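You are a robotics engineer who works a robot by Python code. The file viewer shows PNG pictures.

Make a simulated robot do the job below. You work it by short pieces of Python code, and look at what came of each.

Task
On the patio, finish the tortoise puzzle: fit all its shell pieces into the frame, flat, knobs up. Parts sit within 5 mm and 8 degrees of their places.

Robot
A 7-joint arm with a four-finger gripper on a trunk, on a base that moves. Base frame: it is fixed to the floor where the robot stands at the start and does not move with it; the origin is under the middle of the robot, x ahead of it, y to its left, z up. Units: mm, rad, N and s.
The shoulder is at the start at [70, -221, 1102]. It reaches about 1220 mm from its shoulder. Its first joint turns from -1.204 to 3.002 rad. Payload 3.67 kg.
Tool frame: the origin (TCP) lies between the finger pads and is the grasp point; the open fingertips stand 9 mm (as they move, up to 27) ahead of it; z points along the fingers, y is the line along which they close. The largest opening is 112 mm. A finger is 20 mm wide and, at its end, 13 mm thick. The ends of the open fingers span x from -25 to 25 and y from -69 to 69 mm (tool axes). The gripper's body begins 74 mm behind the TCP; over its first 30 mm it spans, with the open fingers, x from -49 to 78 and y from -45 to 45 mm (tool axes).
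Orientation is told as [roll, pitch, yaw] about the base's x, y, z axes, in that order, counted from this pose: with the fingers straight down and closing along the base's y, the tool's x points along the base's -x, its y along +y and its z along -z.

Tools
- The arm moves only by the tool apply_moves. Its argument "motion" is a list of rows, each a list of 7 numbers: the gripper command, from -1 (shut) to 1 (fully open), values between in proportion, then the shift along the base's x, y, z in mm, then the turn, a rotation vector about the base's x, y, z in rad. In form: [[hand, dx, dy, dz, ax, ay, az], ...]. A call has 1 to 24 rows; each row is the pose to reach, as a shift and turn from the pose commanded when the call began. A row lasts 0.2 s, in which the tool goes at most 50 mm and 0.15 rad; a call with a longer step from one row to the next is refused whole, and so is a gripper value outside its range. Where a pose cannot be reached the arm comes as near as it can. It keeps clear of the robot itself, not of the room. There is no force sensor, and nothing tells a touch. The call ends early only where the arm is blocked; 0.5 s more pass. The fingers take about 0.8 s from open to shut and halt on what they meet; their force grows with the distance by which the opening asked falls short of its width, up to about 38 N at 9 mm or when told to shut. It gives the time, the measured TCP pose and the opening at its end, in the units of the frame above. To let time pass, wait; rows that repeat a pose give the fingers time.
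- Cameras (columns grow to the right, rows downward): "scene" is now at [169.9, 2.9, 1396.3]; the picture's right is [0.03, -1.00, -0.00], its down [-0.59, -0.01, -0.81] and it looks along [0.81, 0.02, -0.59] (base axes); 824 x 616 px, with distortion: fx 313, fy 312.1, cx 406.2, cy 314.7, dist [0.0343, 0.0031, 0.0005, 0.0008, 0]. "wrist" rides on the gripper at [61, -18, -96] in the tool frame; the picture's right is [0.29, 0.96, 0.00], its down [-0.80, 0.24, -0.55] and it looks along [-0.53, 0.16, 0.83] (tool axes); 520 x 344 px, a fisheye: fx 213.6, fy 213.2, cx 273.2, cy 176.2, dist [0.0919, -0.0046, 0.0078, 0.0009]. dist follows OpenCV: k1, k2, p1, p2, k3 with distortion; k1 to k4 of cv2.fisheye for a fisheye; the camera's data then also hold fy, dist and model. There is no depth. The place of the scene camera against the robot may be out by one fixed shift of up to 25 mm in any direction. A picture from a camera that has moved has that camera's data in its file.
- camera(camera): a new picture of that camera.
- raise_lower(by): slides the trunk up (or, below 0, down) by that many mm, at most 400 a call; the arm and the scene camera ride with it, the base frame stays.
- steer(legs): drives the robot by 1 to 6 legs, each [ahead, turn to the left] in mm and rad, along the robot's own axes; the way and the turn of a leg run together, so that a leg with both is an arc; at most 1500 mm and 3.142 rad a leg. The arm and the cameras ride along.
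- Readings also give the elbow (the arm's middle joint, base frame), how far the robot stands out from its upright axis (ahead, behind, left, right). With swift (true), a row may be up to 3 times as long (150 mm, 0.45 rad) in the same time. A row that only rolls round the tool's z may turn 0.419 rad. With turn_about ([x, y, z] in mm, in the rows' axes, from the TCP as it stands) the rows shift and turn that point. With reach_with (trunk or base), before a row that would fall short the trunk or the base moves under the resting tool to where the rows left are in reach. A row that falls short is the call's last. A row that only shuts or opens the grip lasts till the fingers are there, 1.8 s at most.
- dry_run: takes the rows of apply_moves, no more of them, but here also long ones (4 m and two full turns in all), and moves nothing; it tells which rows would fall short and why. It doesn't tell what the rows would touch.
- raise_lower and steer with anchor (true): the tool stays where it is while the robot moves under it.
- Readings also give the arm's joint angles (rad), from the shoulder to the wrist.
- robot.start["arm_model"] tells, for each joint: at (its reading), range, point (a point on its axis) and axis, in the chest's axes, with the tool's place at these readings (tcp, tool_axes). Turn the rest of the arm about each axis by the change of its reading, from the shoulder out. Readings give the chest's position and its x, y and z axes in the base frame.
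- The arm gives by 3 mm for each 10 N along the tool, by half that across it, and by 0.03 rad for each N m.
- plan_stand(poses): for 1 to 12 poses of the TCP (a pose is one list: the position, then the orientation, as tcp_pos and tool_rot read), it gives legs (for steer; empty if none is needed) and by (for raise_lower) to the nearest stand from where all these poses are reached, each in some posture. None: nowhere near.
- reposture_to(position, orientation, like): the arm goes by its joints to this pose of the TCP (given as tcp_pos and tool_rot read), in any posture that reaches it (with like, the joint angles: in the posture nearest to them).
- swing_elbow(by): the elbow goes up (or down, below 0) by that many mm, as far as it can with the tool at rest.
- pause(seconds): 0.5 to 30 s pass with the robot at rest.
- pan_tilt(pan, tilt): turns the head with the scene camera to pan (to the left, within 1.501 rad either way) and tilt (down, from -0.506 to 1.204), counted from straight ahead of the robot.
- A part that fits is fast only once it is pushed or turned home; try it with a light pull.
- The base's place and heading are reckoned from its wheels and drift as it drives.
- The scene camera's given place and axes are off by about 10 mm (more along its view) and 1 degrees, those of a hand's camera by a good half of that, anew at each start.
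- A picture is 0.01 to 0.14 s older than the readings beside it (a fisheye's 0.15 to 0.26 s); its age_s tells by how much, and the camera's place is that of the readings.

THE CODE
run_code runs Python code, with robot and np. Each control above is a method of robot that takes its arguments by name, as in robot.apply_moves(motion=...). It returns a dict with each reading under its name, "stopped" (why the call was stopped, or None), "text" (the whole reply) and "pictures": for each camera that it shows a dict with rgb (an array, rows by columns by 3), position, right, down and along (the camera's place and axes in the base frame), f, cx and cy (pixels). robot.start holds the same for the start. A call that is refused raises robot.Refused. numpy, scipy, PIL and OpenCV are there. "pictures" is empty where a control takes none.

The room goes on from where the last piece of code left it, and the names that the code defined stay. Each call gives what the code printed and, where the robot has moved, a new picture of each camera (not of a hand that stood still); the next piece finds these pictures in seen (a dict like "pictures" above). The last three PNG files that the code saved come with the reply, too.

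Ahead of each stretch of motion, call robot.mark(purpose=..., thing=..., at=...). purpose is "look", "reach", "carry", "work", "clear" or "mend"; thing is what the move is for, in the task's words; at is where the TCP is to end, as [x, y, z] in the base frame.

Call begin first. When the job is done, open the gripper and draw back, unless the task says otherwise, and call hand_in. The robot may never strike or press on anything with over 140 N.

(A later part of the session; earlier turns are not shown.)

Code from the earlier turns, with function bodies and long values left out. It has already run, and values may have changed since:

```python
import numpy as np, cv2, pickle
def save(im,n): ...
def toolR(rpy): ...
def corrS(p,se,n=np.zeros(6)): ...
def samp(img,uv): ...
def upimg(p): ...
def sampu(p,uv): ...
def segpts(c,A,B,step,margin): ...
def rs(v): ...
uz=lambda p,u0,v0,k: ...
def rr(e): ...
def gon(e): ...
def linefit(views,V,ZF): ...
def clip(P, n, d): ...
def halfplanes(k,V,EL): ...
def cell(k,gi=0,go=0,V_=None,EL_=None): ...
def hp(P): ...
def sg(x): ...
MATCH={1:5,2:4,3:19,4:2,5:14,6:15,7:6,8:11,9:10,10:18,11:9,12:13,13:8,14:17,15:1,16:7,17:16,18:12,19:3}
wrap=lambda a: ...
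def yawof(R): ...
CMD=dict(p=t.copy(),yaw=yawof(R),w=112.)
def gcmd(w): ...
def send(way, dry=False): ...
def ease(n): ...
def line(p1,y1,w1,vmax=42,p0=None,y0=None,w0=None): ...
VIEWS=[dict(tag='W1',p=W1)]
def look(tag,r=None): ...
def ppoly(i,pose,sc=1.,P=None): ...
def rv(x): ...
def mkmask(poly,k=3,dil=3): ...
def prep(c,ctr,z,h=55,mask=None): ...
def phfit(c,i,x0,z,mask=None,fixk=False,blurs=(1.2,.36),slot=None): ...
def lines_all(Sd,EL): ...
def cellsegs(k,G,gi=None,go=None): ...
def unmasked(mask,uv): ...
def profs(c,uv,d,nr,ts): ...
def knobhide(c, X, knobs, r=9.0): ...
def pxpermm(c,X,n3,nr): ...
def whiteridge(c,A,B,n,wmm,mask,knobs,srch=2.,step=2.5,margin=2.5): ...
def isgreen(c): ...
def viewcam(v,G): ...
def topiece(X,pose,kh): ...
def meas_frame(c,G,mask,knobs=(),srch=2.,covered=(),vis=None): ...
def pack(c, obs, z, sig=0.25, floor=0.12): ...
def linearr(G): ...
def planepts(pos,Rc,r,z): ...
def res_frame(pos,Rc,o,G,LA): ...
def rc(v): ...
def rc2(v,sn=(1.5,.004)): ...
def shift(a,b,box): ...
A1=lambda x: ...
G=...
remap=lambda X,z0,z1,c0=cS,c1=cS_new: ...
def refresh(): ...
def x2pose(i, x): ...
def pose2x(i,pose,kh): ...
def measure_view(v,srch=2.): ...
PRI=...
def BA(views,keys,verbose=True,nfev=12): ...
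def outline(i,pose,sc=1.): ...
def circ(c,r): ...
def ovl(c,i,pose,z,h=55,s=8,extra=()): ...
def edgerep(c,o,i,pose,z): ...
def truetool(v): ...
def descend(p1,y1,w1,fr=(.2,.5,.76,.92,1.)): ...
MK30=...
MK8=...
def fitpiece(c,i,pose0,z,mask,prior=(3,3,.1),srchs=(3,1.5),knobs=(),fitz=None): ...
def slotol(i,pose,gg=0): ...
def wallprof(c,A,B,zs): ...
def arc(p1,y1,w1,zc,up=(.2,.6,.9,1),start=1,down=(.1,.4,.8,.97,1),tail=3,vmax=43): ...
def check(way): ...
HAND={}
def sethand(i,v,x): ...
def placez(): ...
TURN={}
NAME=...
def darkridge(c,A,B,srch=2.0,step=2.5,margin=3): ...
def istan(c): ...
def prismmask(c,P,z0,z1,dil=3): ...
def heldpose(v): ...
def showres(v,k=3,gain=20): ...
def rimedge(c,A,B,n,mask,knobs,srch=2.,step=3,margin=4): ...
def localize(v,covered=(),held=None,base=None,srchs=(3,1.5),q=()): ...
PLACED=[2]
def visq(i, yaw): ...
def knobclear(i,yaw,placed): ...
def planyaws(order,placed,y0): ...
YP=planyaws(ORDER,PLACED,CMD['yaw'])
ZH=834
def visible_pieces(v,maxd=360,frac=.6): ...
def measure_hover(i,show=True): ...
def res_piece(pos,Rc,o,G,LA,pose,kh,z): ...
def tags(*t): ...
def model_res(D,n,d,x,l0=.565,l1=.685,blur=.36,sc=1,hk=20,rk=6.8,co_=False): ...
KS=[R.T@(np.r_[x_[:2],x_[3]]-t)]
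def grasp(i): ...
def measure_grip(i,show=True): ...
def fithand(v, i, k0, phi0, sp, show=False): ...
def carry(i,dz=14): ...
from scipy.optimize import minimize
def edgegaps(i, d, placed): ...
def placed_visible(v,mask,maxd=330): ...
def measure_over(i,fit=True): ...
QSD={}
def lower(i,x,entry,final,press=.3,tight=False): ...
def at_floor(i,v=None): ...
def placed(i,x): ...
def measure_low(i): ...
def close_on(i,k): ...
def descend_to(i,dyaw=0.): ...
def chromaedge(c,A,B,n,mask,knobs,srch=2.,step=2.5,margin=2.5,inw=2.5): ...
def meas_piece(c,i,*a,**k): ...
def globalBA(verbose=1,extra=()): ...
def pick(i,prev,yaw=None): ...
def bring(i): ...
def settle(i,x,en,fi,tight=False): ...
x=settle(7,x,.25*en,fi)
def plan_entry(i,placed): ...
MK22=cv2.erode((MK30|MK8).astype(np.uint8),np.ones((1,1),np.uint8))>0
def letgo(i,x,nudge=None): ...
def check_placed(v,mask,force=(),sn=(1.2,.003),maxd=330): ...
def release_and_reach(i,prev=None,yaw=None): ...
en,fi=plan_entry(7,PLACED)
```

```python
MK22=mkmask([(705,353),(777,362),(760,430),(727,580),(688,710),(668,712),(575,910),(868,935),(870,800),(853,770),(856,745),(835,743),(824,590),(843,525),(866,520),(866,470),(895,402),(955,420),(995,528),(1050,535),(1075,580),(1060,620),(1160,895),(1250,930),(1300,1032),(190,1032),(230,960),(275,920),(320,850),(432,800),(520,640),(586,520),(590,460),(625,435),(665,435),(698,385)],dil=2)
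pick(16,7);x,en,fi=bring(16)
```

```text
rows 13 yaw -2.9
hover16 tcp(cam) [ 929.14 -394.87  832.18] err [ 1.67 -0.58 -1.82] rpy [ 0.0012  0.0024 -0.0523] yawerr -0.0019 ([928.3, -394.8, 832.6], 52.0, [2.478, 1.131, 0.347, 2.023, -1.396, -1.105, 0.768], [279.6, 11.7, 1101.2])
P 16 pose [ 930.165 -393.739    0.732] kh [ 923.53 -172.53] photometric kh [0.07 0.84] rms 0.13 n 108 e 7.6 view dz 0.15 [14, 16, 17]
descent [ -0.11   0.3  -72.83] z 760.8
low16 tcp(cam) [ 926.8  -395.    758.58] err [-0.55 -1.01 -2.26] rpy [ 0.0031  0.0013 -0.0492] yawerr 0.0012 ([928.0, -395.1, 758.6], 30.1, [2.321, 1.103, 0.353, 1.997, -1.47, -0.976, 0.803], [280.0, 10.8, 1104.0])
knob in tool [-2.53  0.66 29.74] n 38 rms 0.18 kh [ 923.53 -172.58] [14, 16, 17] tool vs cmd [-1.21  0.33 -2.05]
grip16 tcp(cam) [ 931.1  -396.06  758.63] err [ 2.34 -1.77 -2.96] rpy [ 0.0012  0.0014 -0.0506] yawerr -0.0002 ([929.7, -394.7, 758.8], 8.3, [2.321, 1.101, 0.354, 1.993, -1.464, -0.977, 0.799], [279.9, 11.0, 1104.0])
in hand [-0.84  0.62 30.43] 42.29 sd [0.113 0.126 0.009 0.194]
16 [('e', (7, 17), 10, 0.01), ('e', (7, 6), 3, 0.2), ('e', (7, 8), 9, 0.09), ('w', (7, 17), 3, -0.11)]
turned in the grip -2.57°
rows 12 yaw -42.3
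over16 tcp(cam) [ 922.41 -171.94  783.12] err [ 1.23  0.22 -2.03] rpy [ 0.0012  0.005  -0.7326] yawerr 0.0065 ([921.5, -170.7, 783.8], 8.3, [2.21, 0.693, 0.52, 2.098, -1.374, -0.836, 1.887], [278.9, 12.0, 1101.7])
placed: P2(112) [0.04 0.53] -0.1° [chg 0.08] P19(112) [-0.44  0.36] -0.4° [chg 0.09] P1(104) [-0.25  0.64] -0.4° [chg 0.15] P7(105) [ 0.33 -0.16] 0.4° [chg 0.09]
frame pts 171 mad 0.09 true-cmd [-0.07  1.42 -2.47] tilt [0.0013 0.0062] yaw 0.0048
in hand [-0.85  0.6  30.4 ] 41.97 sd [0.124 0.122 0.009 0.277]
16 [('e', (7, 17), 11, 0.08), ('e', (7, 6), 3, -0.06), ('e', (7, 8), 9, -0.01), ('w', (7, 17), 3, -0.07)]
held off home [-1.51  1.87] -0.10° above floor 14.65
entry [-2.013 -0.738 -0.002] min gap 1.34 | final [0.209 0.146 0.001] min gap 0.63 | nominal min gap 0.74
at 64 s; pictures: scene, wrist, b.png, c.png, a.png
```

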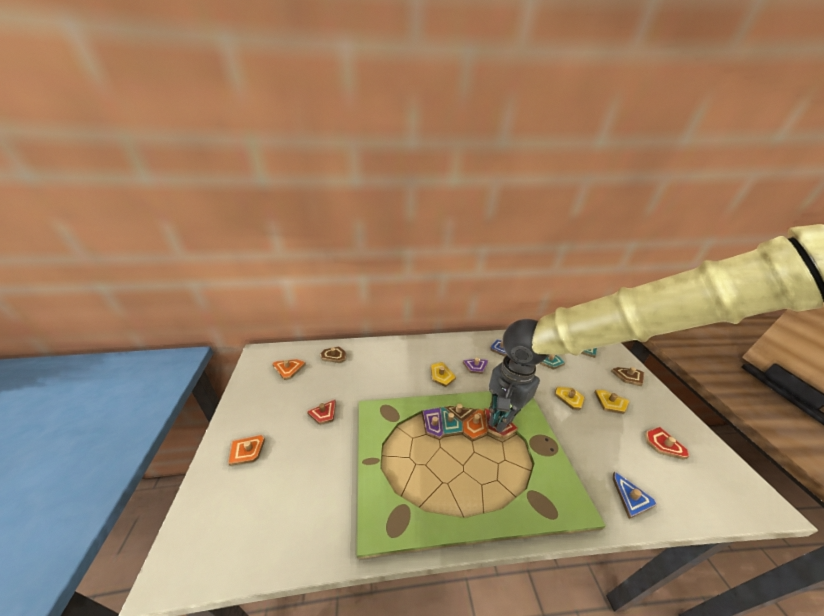

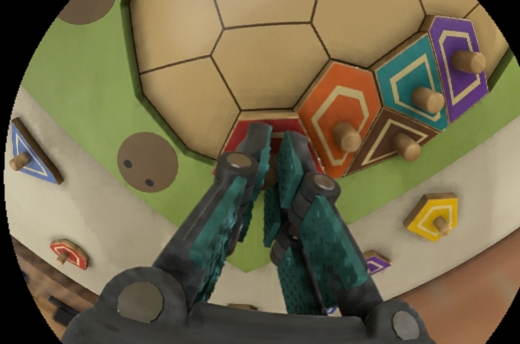

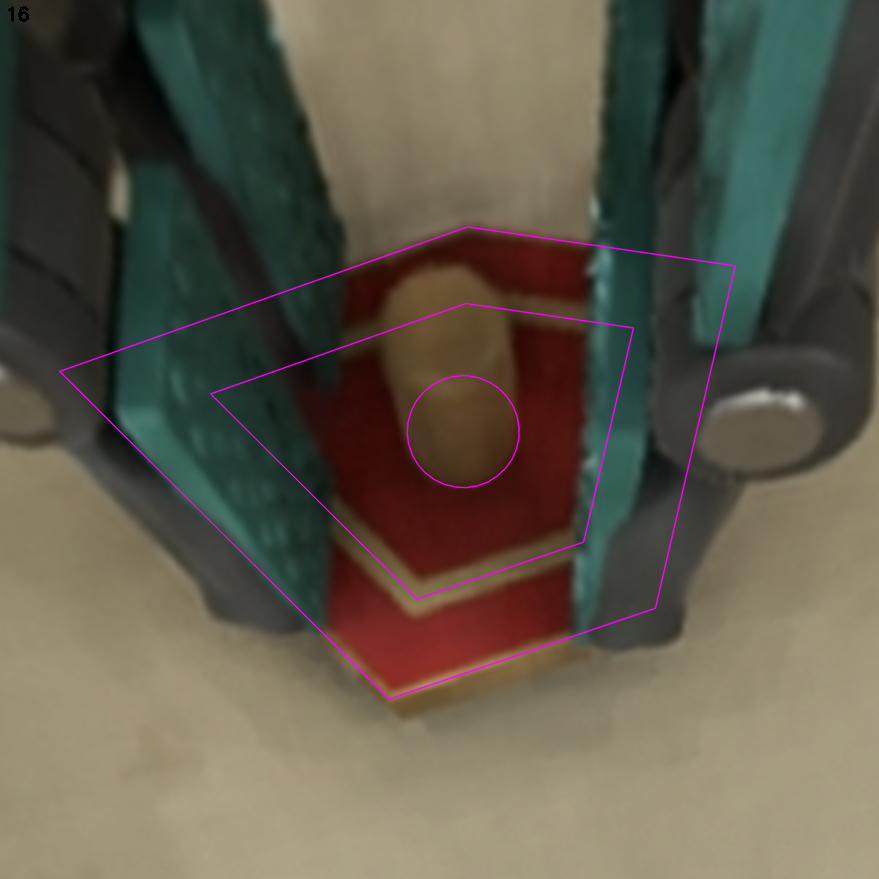

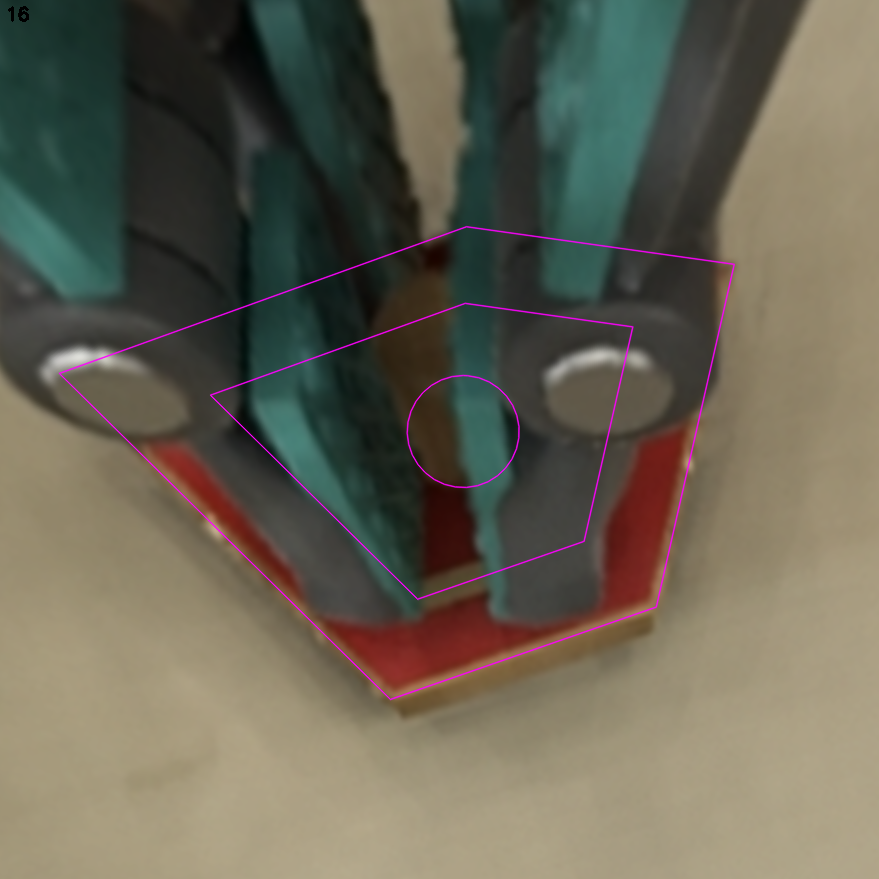

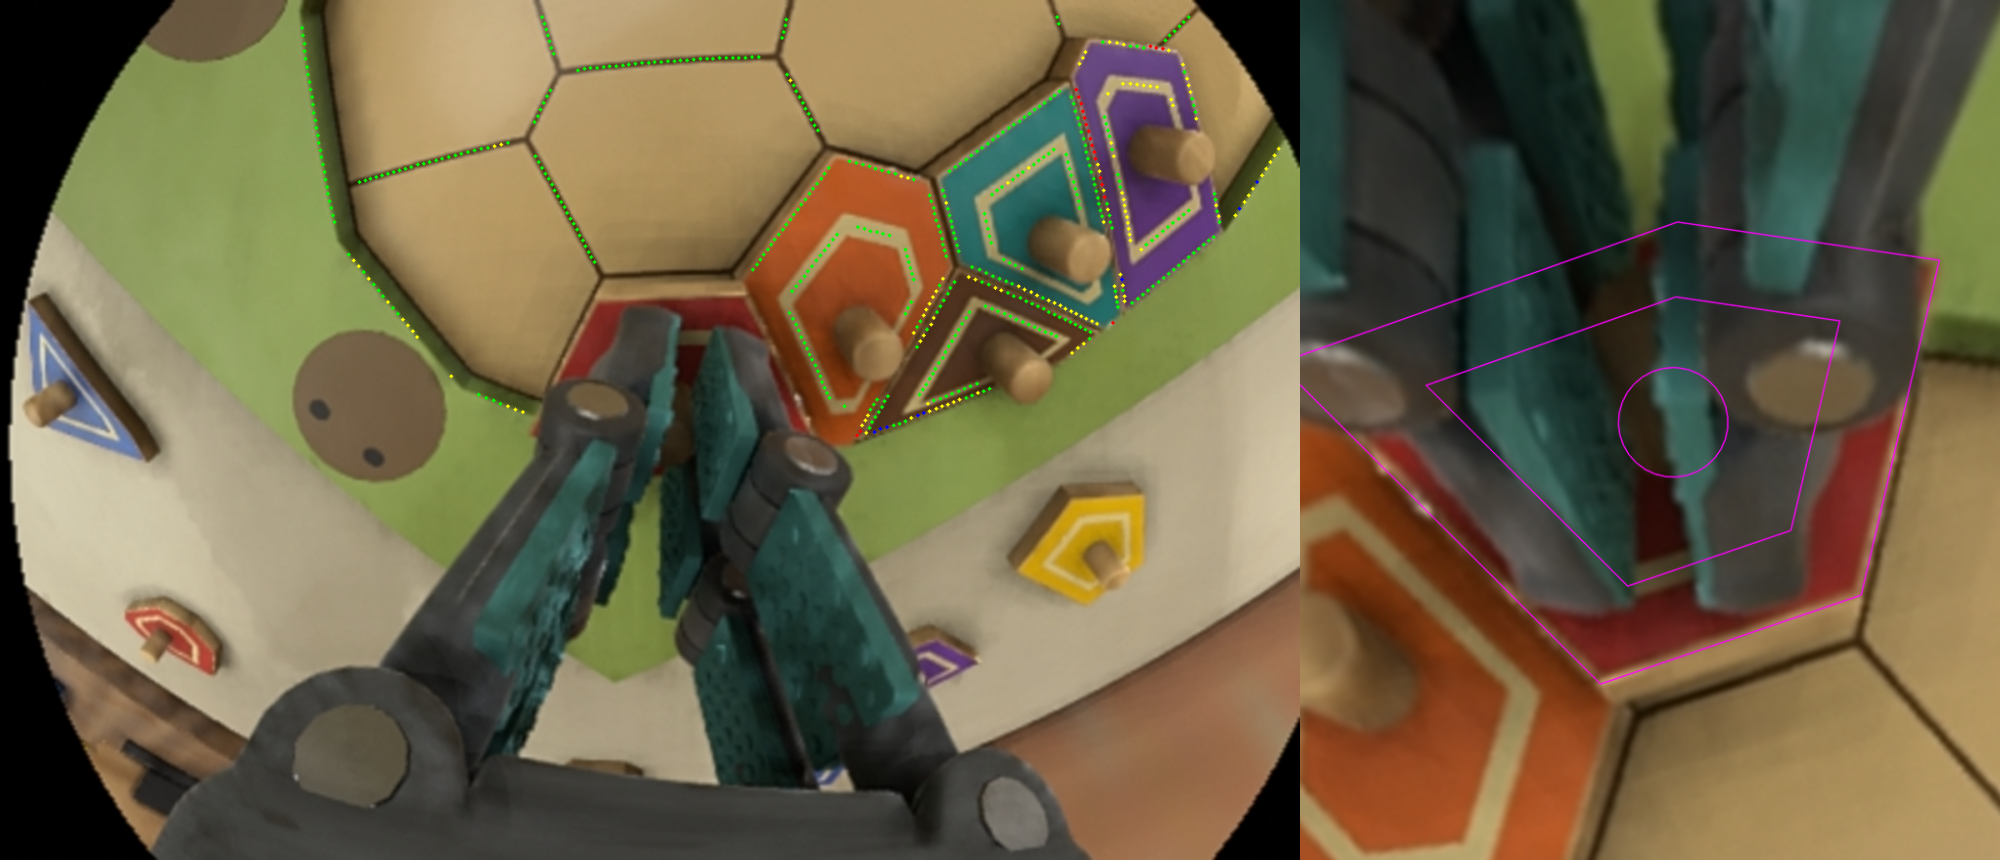

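```python
def finish(i,x,en,fi,tight=False):
    x=settle(i,x,en,fi,tight)
    if x[3]-G['zq'][0]>1.6: raise RuntimeError('not down')
    en,fi=plan_entry(i,PLACED);d=np.r_[x[:2]-G['kh%d'%i],x[2]];E=edgegaps(i,None,PLACED)
    worse=max([e[3]@d for e in E if e[0]=='free']+[-9])-max([e[3]@fi for e in E if e[0]=='free']+[-9]+[0]);mv=np.abs([e[3]@(d-fi) for e in E]).max()
    letgo(i,x,fi if worse>.3 and mv>.45 and any(e[0]=='free' for e in E) else None);save(showres(VIEWS[-1]),'a.png')
finish(16,x,en,fi)
```

```text
correction [-0.51 -2.61] 0.02 down 15.0
set16 tcp(cam) [ 923.51 -173.84  771.05] err [0.62 0.04 0.86] rpy [ 0.0009  0.0078 -0.7283] yawerr 0.0077 ([923.2, -172.7, 771.5], 8.3, [2.183, 0.691, 0.517, 2.084, -1.389, -0.822, 1.881], [279.6, 11.4, 1103.8])
placed: P2(116) [0.04 0.58] -0.0° [chg 0.06] P19(112) [-0.43  0.38] -0.2° [chg 0.03] P1(109) [-0.26  0.67] -0.3° [chg 0.03] P7(113) [ 0.32 -0.16] 0.5° [chg 0.01]
frame pts 166 mad 0.08 true-cmd [ 0.5   0.76 -0.73] tilt [0.0017 0.0093] yaw 0.0068
in hand [-0.84  0.57 30.37] 41.8 sd [0.123 0.113 0.009 0.277]
16 [('e', (7, 17), 11, 0.04), ('e', (7, 6), 3, 0.01), ('e', (7, 8), 10, 0.0), ('w', (7, 17), 3, -0.06)]
held off home [ 0.68 -0.45] 0.02° above floor 1.47
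move error [ 0.57 -0.66  1.74]
in hand [-1.27  0.52 31.84] 41.21 sd [0.093 0.117 0.009 0.02 ]
16 [('e', (7, 17), 11, 0.0), ('e', (7, 6), 3, 0.17), ('e', (7, 8), 10, 0.08), ('w', (7, 17), 3, -0.19)]
at floor: off home [ 0.96 -0.76] -0.57°
gaps [('nb', 7, 2.46), ('nb', 7, 1.36), ('rim', 0, 0.1), ('rim', 0, -0.24), ('rim', 0, -0.09), ('rim', 0, -0.64)] intrusion -0.06
entry [-2.026 -0.75  -0.001] min gap 1.33 | final [0.206 0.136 0.001] min gap 0.62 | nominal min gap 0.72
open16 tcp(cam) [ 925.08 -175.63  770.05] err [ 2.19 -1.75 -0.15] rpy [ 0.0017 -0.0003 -0.7341] yawerr 0.0019 ([924.9, -174.3, 770.0], 23.7, [2.185, 0.688, 0.511, 2.086, -1.4, -0.817, 1.897], [279.8, 11.2, 1103.7])
placed: P1(111) [-0.26  0.67] -0.3° [0.01] P2(118) [0.05 0.62] 0.0° [0.03] P7(121) [ 0.3  -0.16] 0.5° [0.03] P16(32) [ 0.41 -0.33] -0.4° [0.70] P19(111) [-0.43  0.42] -0.1° [0.04]
true-cmd [ 1.68  0.63 -1.31]
at 67 s; pictures: scene, wrist, a.png
```

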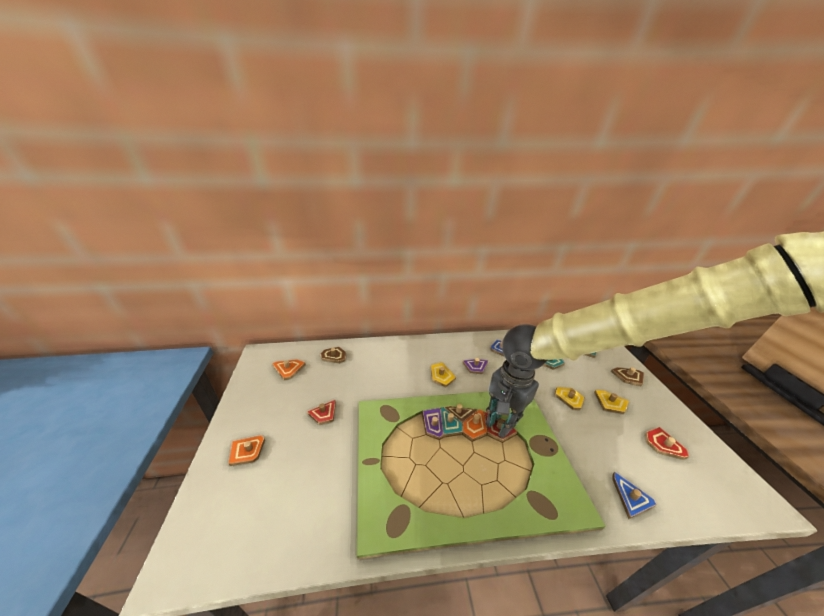

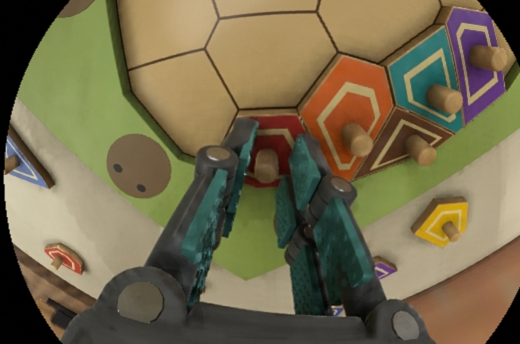

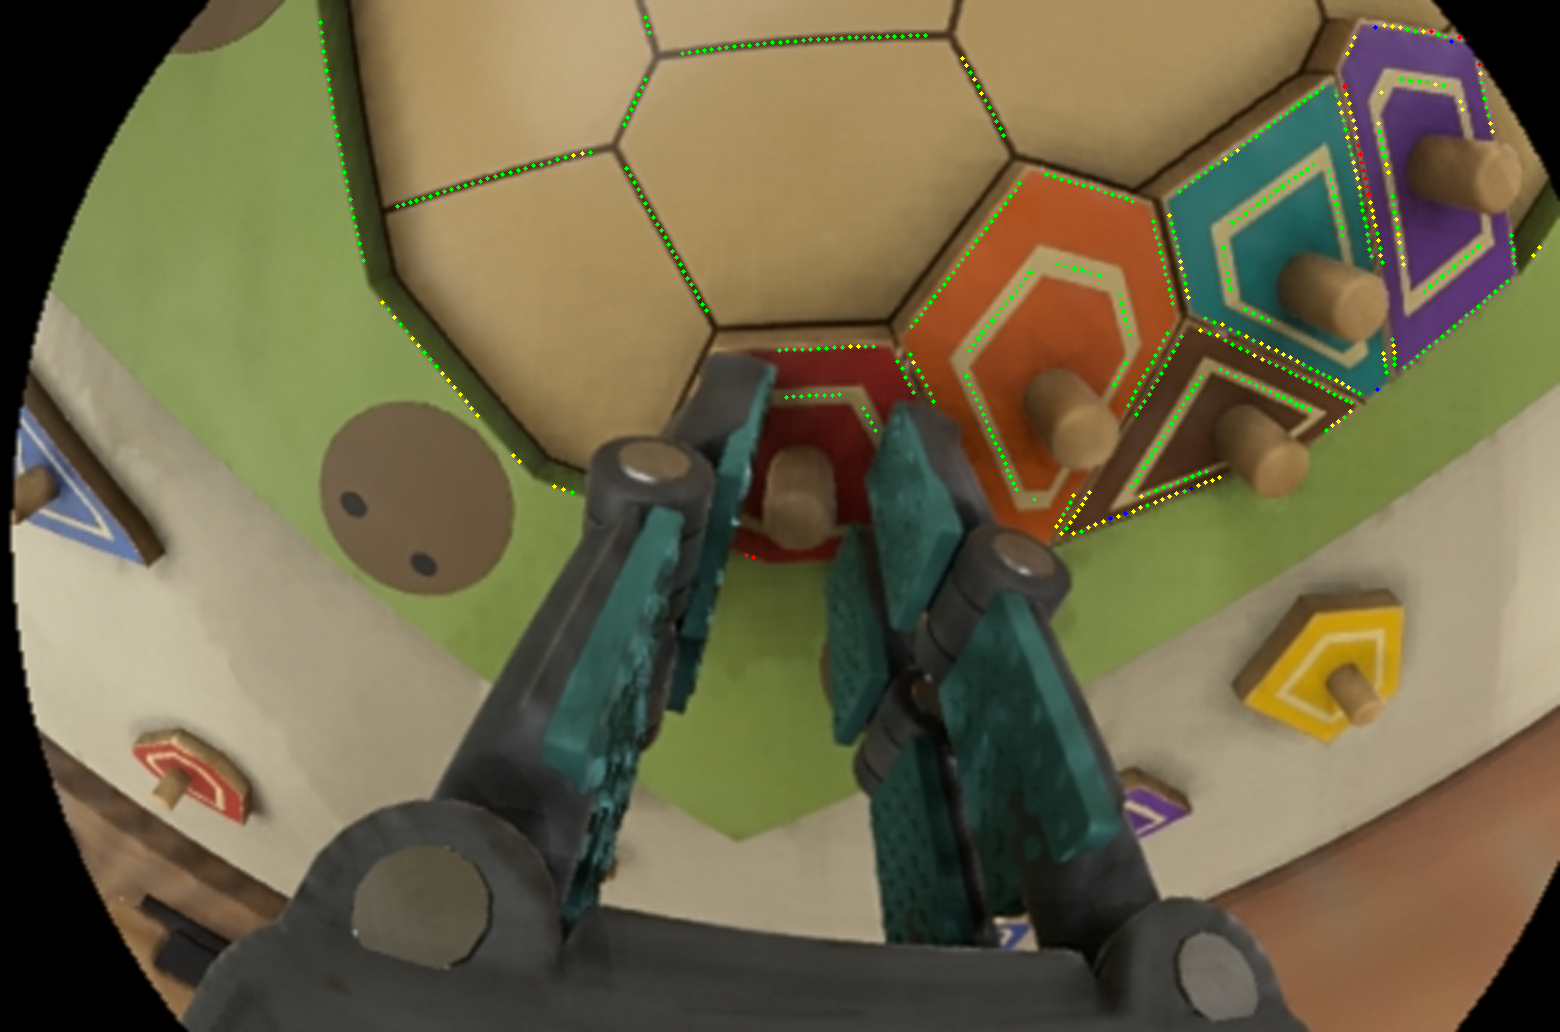

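```python
def knoberr(v):
    t,R=truetool(v);return (t+R@np.r_[np.median(KS,0)[:2],0]-v['cmd']['p'])[:2]
def meanerr():
    vs=[v for v in VIEWS if v['tag'].startswith(('over','set','open')) and v['tag'] not in('over2','set2','set2b','set2c','set16') and 'n_'+v['tag'] in G]
    w=np.array([(.5 if v['tag'][:4]=='over' else 1)*np.exp(-np.linalg.norm(v['cmd']['p'][:2]-CMD['p'][:2])/200) for v in vs]);return np.average([knoberr(v) for v in vs],0,w)
_lower=lower
def lower(i,x,entry,final,press=.4,tight=False):
    dev=knoberr(VIEWS[-1])-meanerr();print('hover deviation',dev.round(2),'mean',meanerr().round(2));x=x.copy();x[:2]-=(.55 if not tight else .3)*dev
    return _lower(i,x,entry,np.array(final)+.12*(np.array(entry)-final),press,tight)
def carry(i,dz=15):
    y1=CMD['yaw']+wrap(-HAND['phi']-CMD['yaw'])
    if abs(y1-CMD['yaw']-TURN[i])>2: y1+=2*np.pi*np.sign(TURN[i])
    en,fi=plan_entry(i,PLACED);y1+=en[2]-.002;dk=np.r_[HAND['k'][:2]-np.median(KS,0)[:2],0]
    tgt=G['kh%d'%i]+en[:2]-(toolR([0,0,y1])@dk)[:2]-meanerr();zp=G['zq'][0]+HAND['k'][2]+1.8;way=arc([*tgt,zp+dz-1],y1,CMD['w'],826)
    print('rows',len(way),'yaw',round(np.degrees(y1),1))
    if not check(way+[(np.r_[tgt,zp-2],y1,2)]): return None
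    robot.mark(purpose='carry',thing=NAME[i]+' shell piece',at=[*map(float,G['kh%d'%i]),float(zp)])
    r=send(way)
    if r['stopped']: return r
    r=robot.pause(seconds=.5);look('over%d'%i,r);return r
pick(4,16);x,en,fi=bring(4)
```

```text
rows 16 yaw -41.5
hover4 tcp(cam) [922.14 258.7  833.79] err [ 1.72  0.18 -0.21] rpy [-0.0011 -0.0002 -0.7249] yawerr -0.0010 ([923.5, 259.3, 833.1], 51.5, [2.042, 0.005, 0.925, 1.677, -1.063, -0.953, 2.161], [279.5, 11.6, 1102.3])
P 4 pose [923.002 256.42   -0.023] kh [909.13  31.55] photometric kh [-1.47  0.54] rms 0.07 n 95 e 12.8 view dz -0.34 [4, 5]
descent [ -0.42  -2.23 -73.96] z 760.3
low4 tcp(cam) [921.27 255.17 759.87] err [ 1.27 -1.12 -0.4 ] rpy [-0.0006  0.002  -0.7268] yawerr -0.0028 ([920.5, 256.3, 759.2], 29.6, [1.963, -0.031, 0.857, 1.663, -1.129, -0.867, 2.196], [279.5, 12.0, 1103.9])
knob in tool [-0.82  2.52 31.96] n 70 rms 0.08 kh [909.09  31.59] [4, 5] tool vs cmd [-0.99 -1.41 -0.18]
grip4 tcp(cam) [921.14 256.13 759.96] err [ 0.17 -1.54 -0.31] rpy [-0.0016  0.0018 -0.726 ] yawerr -0.0020 ([920.3, 257.2, 760.2], 8.8, [1.963, -0.035, 0.857, 1.662, -1.127, -0.867, 2.194], [279.5, 11.9, 1103.9])
in hand [-1.21  1.07 31.88] 40.63 sd [0.101 0.107 0.005 0.193]
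4 [('e', (2, 15), 15, 0.01), ('e', (2, 1), 20, 0.05), ('e', (2, 3), 1, 0.3), ('e', (0, 1), 1, 0.28), ('w', (2, 1), 3, -0.12)]
turned in the grip 0.40°
entry [-2.31   0.389  0.004] min gap 1.37 | final [ 0.093 -0.011 -0.001] min gap 0.57 | nominal min gap 0.58
rows 12 yaw -40.5
over4 tcp(cam) [904.81  32.15 784.7 ] err [-0.01  0.82 -1.1 ] rpy [-0.0003  0.0016 -0.7079] yawerr -0.0006 ([904.7, 31.1, 785.6], 8.8, [2.115, 0.328, 0.705, 2.023, -1.279, -0.791, 2.136], [278.9, 12.1, 1102.2])
placed: P2(47) [0.04 0.44] 0.1° [chg 0.18] P19(33) [-0.33  0.3 ] -0.1° [chg 0.15] P1(12) [-0.25  0.69] -0.3° [chg 0.02] P7(56) [ 0.34 -0.2 ] 0.5° [chg 0.06] P16(46) [ 0.47 -0.35] -0.4° [chg 0.06]
frame pts 317 mad 0.09 true-cmd [-0.52  1.   -1.22] tilt [-0.0025  0.0035] yaw -0.0016
in hand [-1.16  0.96 31.75] 41.04 sd [0.125 0.106 0.005 0.273]
4 [('e', (2, 15), 15, 0.02), ('e', (2, 1), 18, 0.02), ('e', (2, 3), 1, 0.2), ('e', (0, 1), 1, 0.24), ('w', (2, 1), 2, -0.13)]
held off home [-3.41  0.72] 0.42° above floor 15.21
entry [-2.193  0.306  0.004] min gap 1.41 | final [ 0.128 -0.085 -0.001] min gap 0.65 | nominal min gap 0.74
at 75 s; pictures: scene, wrist, b.png, c.png, a.png
```

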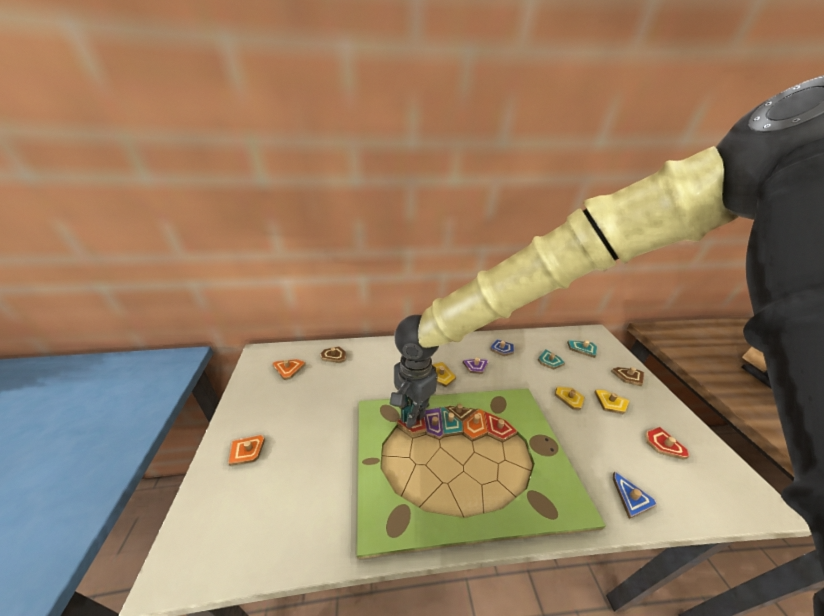

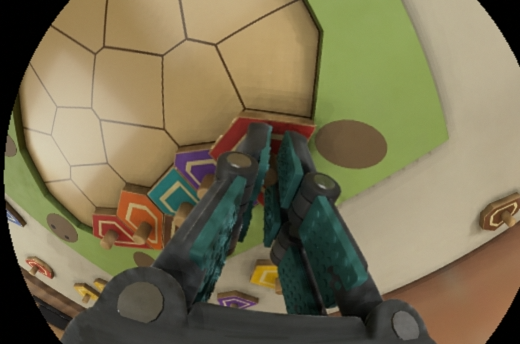

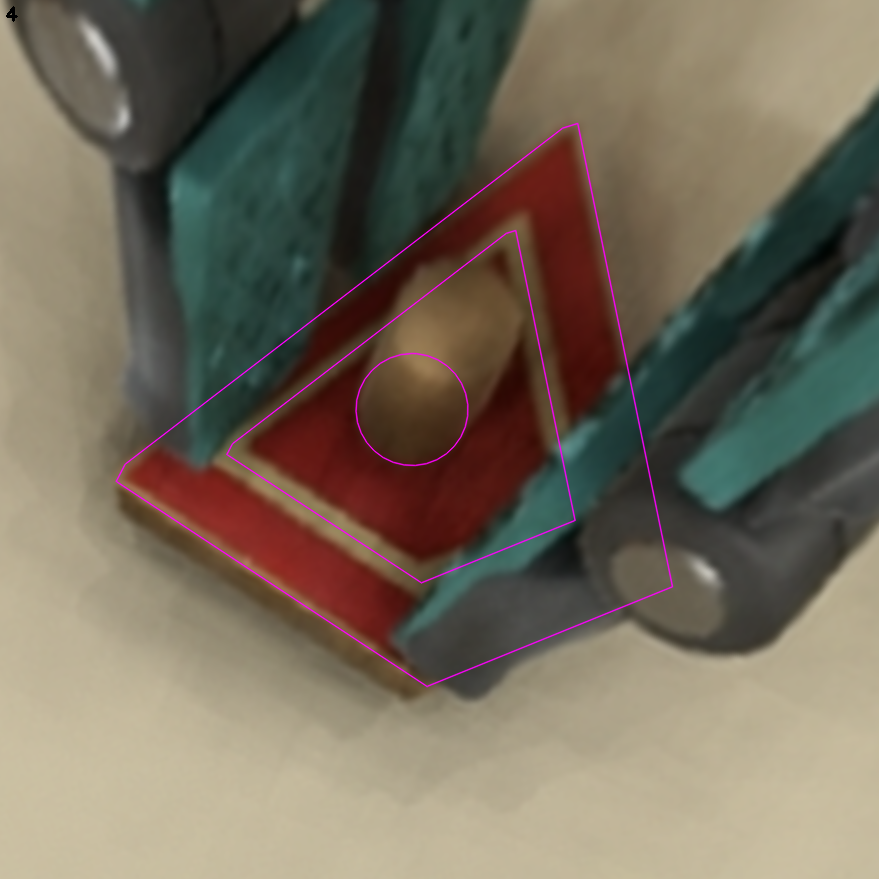

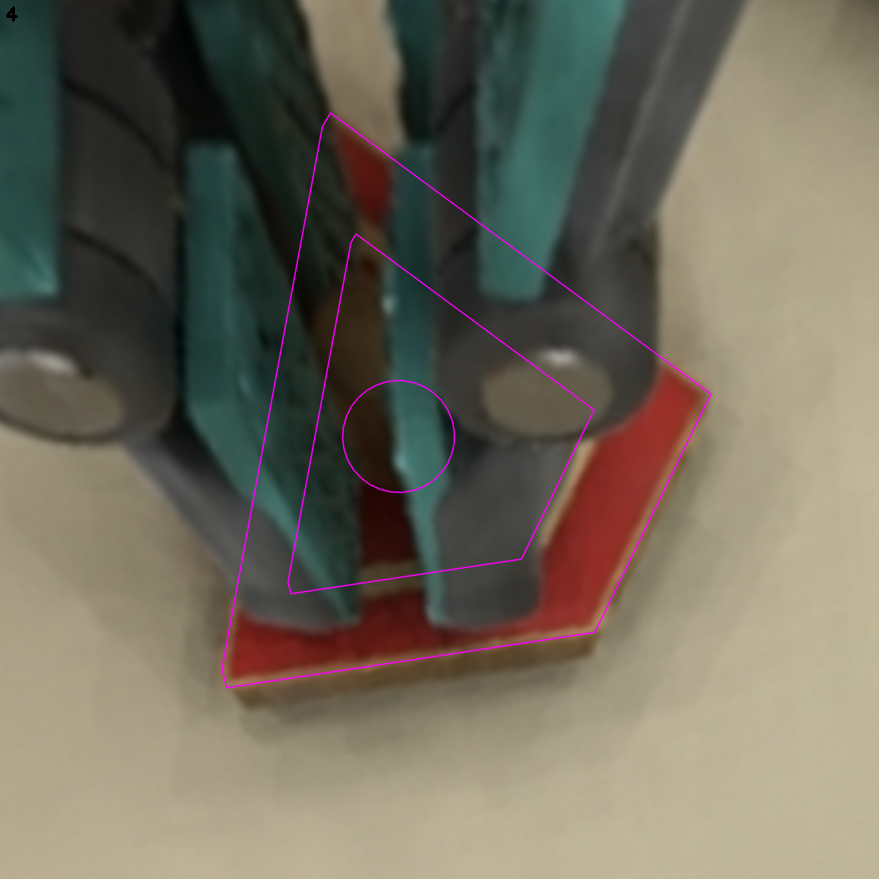

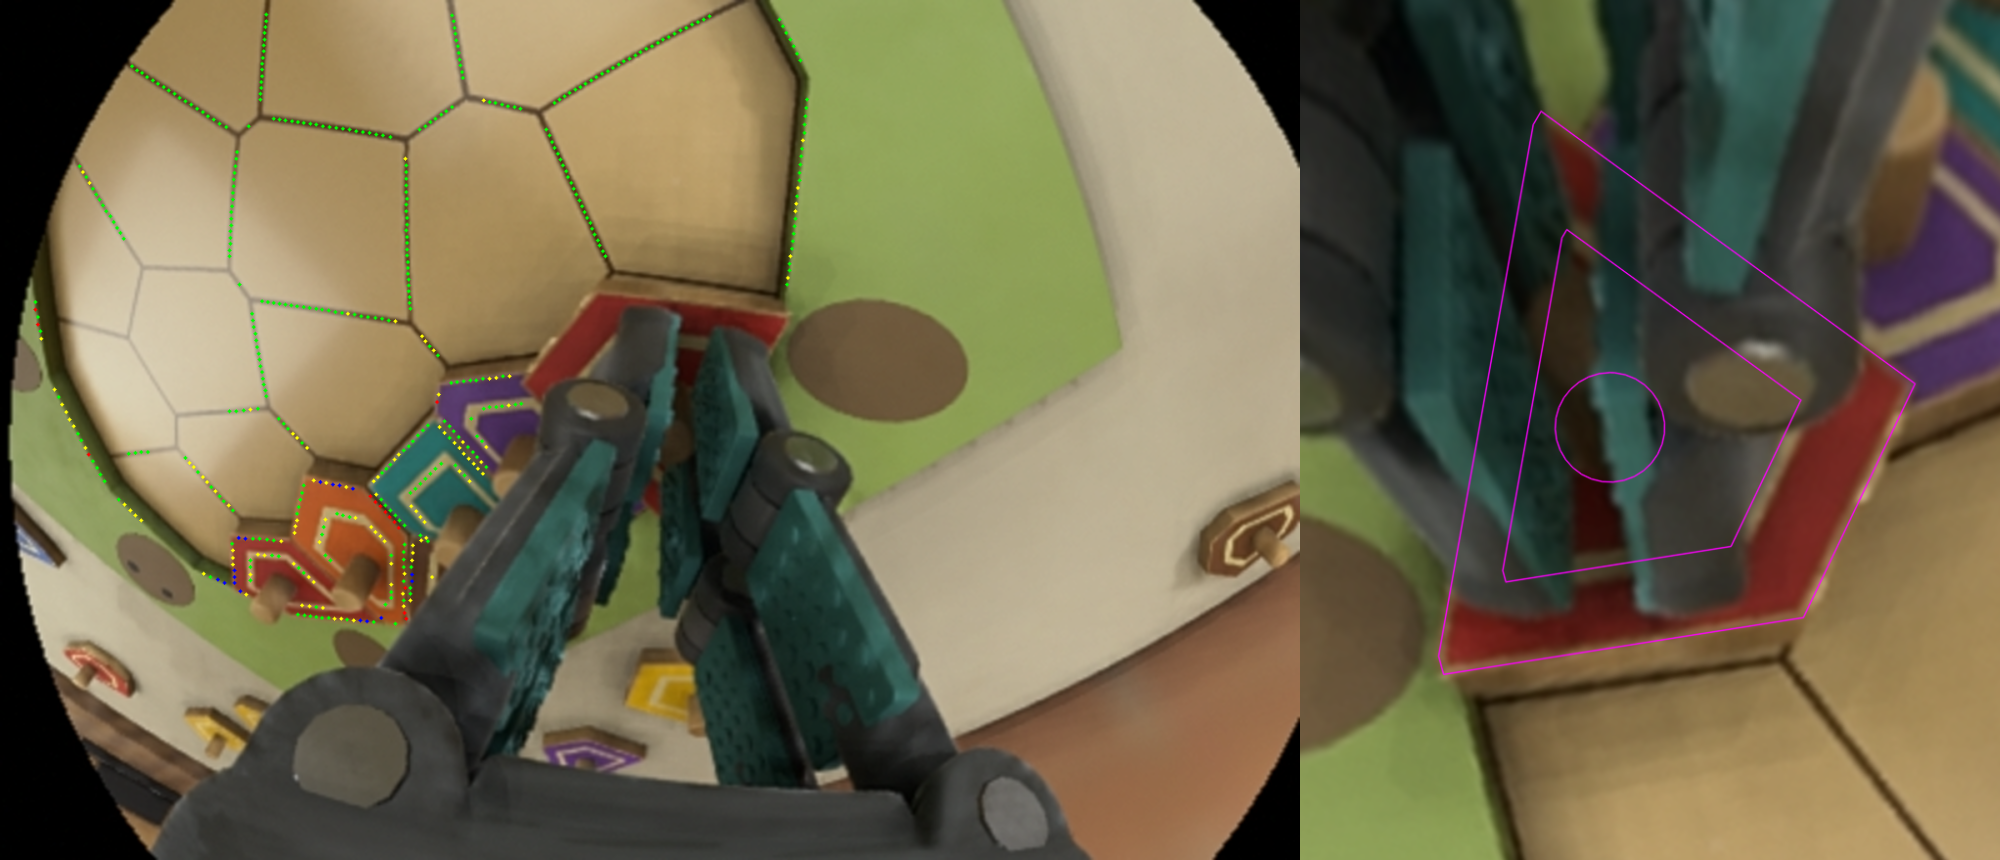

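```python
finish(4,x,en,fi)
```

```text
hover deviation [-0.77  0.35] mean [1.67 0.6 ]
correction [ 0.8  -0.23] -0.19 down 15.6
set4 tcp(cam) [906.54  31.84 767.46] err [-1.12  1.08 -2.74] rpy [-0.0021  0.0034 -0.7165] yawerr -0.0017 ([909.3, 32.1, 769.5], 8.8, [2.089, 0.319, 0.695, 2.009, -1.299, -0.778, 2.152], [281.1, 11.2, 1101.6])
placed: P2(49) [0.06 0.37] 0.2° [chg 0.07] P19(40) [-0.29  0.23] -0.0° [chg 0.09] P1(11) [-0.22  0.7 ] -0.3° [chg 0.03] P7(56) [ 0.35 -0.23] 0.5° [chg 0.03] P16(40) [ 0.51 -0.36] -0.4° [chg 0.04]
frame pts 291 mad 0.09 true-cmd [-0.2   1.67 -1.55] tilt [-0.0029  0.0039] yaw -0.0028
in hand [-1.16  1.03 31.68] 41.05 sd [0.124 0.104 0.005 0.271]
4 [('e', (2, 15), 15, -0.01), ('e', (2, 1), 18, 0.04), ('e', (2, 3), 1, 0.05), ('e', (0, 1), 1, 0.15), ('w', (2, 1), 2, -0.1)]
held off home [-0.24  0.87] -0.06° above floor -0.66
move error [ 0.31  0.67 -0.33]
in hand [-0.92  1.07 31.02] 41.09 sd [0.079 0.104 0.005 0.02 ]
4 [('e', (2, 15), 15, -0.01), ('e', (2, 1), 18, 0.02), ('e', (2, 3), 1, -0.14), ('e', (0, 1), 1, -0.06), ('w', (2, 1), 2, -0.04)]
at floor: off home [-0.39  1.05] -0.02°
gaps [('nb', 19, 1.96), ('nb', 19, 1.97), ('rim', 0, 1.04), ('rim', 0, 1.03), ('rim', 0, 0.65), ('rim', 0, 0.62), ('rim', 0, 0.21), ('rim', 0, 0.21)] intrusion 0.89
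entry [-2.126  0.257  0.004] min gap 1.44 | final [ 0.145 -0.125 -0.001] min gap 0.69 | nominal min gap 0.79
nudge [ 0.534 -1.176 -0.   ]
open4 tcp(cam) [906.99  31.72 768.68] err [-1.21  2.14 -1.51] rpy [ 0.0005  0.0021 -0.7169] yawerr -0.0018 ([906.1, 31.0, 769.7], 23.6, [2.091, 0.321, 0.693, 2.012, -1.302, -0.775, 2.154], [281.2, 11.2, 1101.6])
placed: P2(42) [0.08 0.33] 0.2° [0.05] P4(51) [-0.34 -0.12] 0.1° [0.48] P7(47) [ 0.38 -0.26] 0.5° [0.04] P16(42) [ 0.55 -0.39] -0.3° [0.05] P19(43) [-0.3   0.11] -0.1° [0.11]
true-cmd [-1.28  1.42 -1.56]
at 78 s; pictures: scene, wrist, a.png
```

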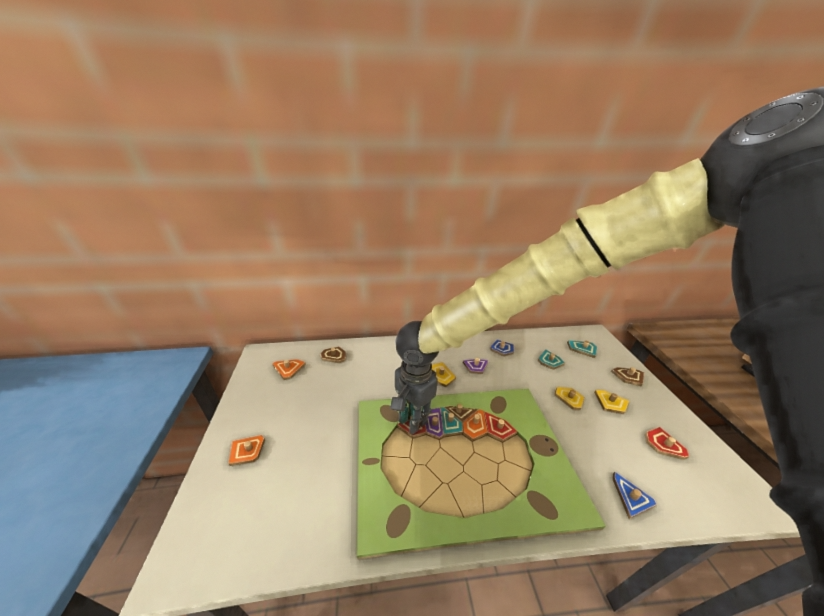

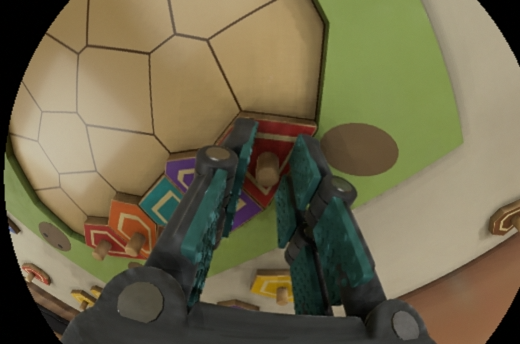

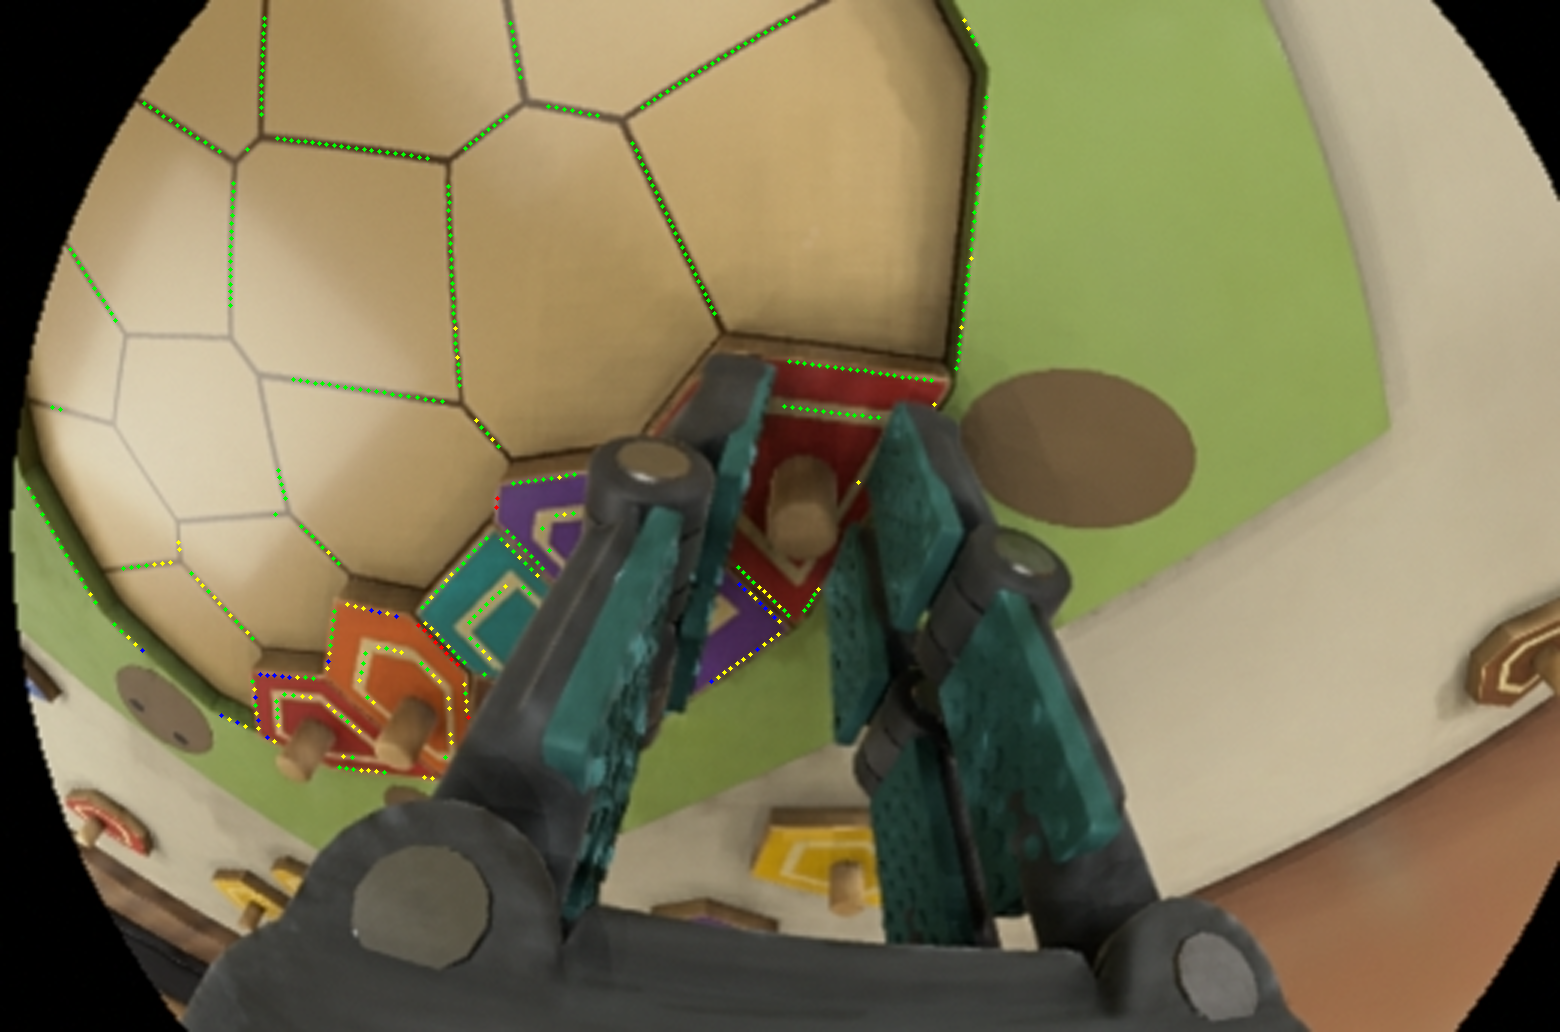

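```python
_save=save
def save(im,n):
    _save(im,n.replace('.png','.jpg') if n in('b.png','c.png') else n)
globalBA(verbose=1)
pick(15,4);x,en,fi=bring(15)
```

```text
cost 147 5269 it 2
se [17.5095  6.7619 10.606   0.0016  0.0194 -0.0178] +- [3.6463 3.631  3.2087 0.0042 0.004  0.0035]
zf [727.9252] +- [0.3766]
zr [736.7657] +- [0.3773]
zt [728.0571] +- [1.0235]
gi [0.5744] +- [0.1518]
go [1.0685] +- [0.2687]
lm [0.6249] +- [0.0046]
el [845.3544 -69.6255 124.3426 168.0659   0.2234   0.3131] +- [0.3278 0.3759 0.2228 0.2903 0.0016 0.0023]
eb [-0.9025  0.    ] +- [0.1705 0.0001]
rows 18 yaw -38.1
hover15 tcp(cam) [1054.33 -477.79  833.11] err [ 0.55 -2.18 -0.89] rpy [ 0.0015  0.0036 -0.6682] yawerr -0.0028 ([1054.7, -477.7, 833.0], 51.6, [2.283, 1.026, 0.456, 1.628, -1.21, -1.103, 1.072], [280.0, 11.8, 1100.5])
P 15 pose [1054.64  -477.71     4.672] kh [854.7   62.91] photometric kh [-1.01  0.94] rms 0.11 n 107 e 9.3 view dz 0.81 [11, 13, 14, 15, 17]
descent [ -1.02  -0.07 -73.86] z 760.3
low15 tcp(cam) [1054.68 -477.87  760.43] err [ 1.91 -2.18  0.1 ] rpy [ 0.0007  0.0014 -0.6629] yawerr 0.0025 ([1054.1, -476.3, 758.4], 29.9, [2.152, 1.009, 0.466, 1.602, -1.232, -0.993, 1.073], [279.4, 10.4, 1102.9])
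knob in tool [-0.28 -0.42 31.37] n 55 rms 0.14 kh [854.76  63.03] [11, 13, 14, 15, 17] tool vs cmd [ 1.53  0.56 -0.74]
grip15 tcp(cam) [1052.69 -477.97  758.92] err [ 1.38 -1.77 -1.4 ] rpy [ 0.0022  0.0036 -0.6637] yawerr 0.0017 ([1053.7, -476.6, 758.9], 8.7, [2.154, 1.011, 0.463, 1.607, -1.236, -0.991, 1.075], [279.4, 10.6, 1102.9])
in hand [-1.36  0.42 31.1 ] -55.04 sd [0.099 0.105 0.005 0.188]
15 [('e', (1, 15), 27, -0.02), ('e', (1, 2), 10, 0.29), ('e', (1, 14), 8, 0.27)]
turned in the grip -0.67°
entry [-1.495 -0.956  0.004] min gap 1.64 | final [0.187 0.093 0.   ] min gap 0.70 | nominal min gap 0.87
rows 19 yaw 55.2
over15 tcp(cam) [851.51  62.66 784.25] err [ 0.55  1.2  -0.87] rpy [-0.0001  0.0024  0.9646] yawerr 0.0018 ([850.5, 63.2, 783.5], 8.7, [2.025, 0.358, 0.848, 2.105, -1.431, -0.902, 0.665], [278.8, 11.5, 1104.2])
placed: P2(92) [0.1  0.44] 0.1° [chg 0.11] P19(135) [-0.29  0.11] -0.2° [chg 0.01] P1(31) [-0.18  0.67] -0.3° [chg 0.05] P4(106) [-0.26 -0.11] 0.0° [chg 0.08]
frame pts 186 mad 0.08 true-cmd [ 1.84  0.4  -2.  ] tilt [0.0007 0.0004] yaw -0.0003
in hand [-1.14  0.56 30.7 ] -56.01 sd [0.107 0.097 0.005 0.258]
15 [('e', (1, 15), 27, -0.03), ('e', (1, 2), 10, 0.18), ('e', (1, 14), 8, 0.18)]
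held off home [-1.79  0.09] -0.86° above floor 14.70
entry [-1.453 -0.963  0.004] min gap 1.64 | final [ 0.209  0.085 -0.   ] min gap 0.70 | nominal min gap 0.87
at 88 s; pictures: scene, wrist, a.png
```

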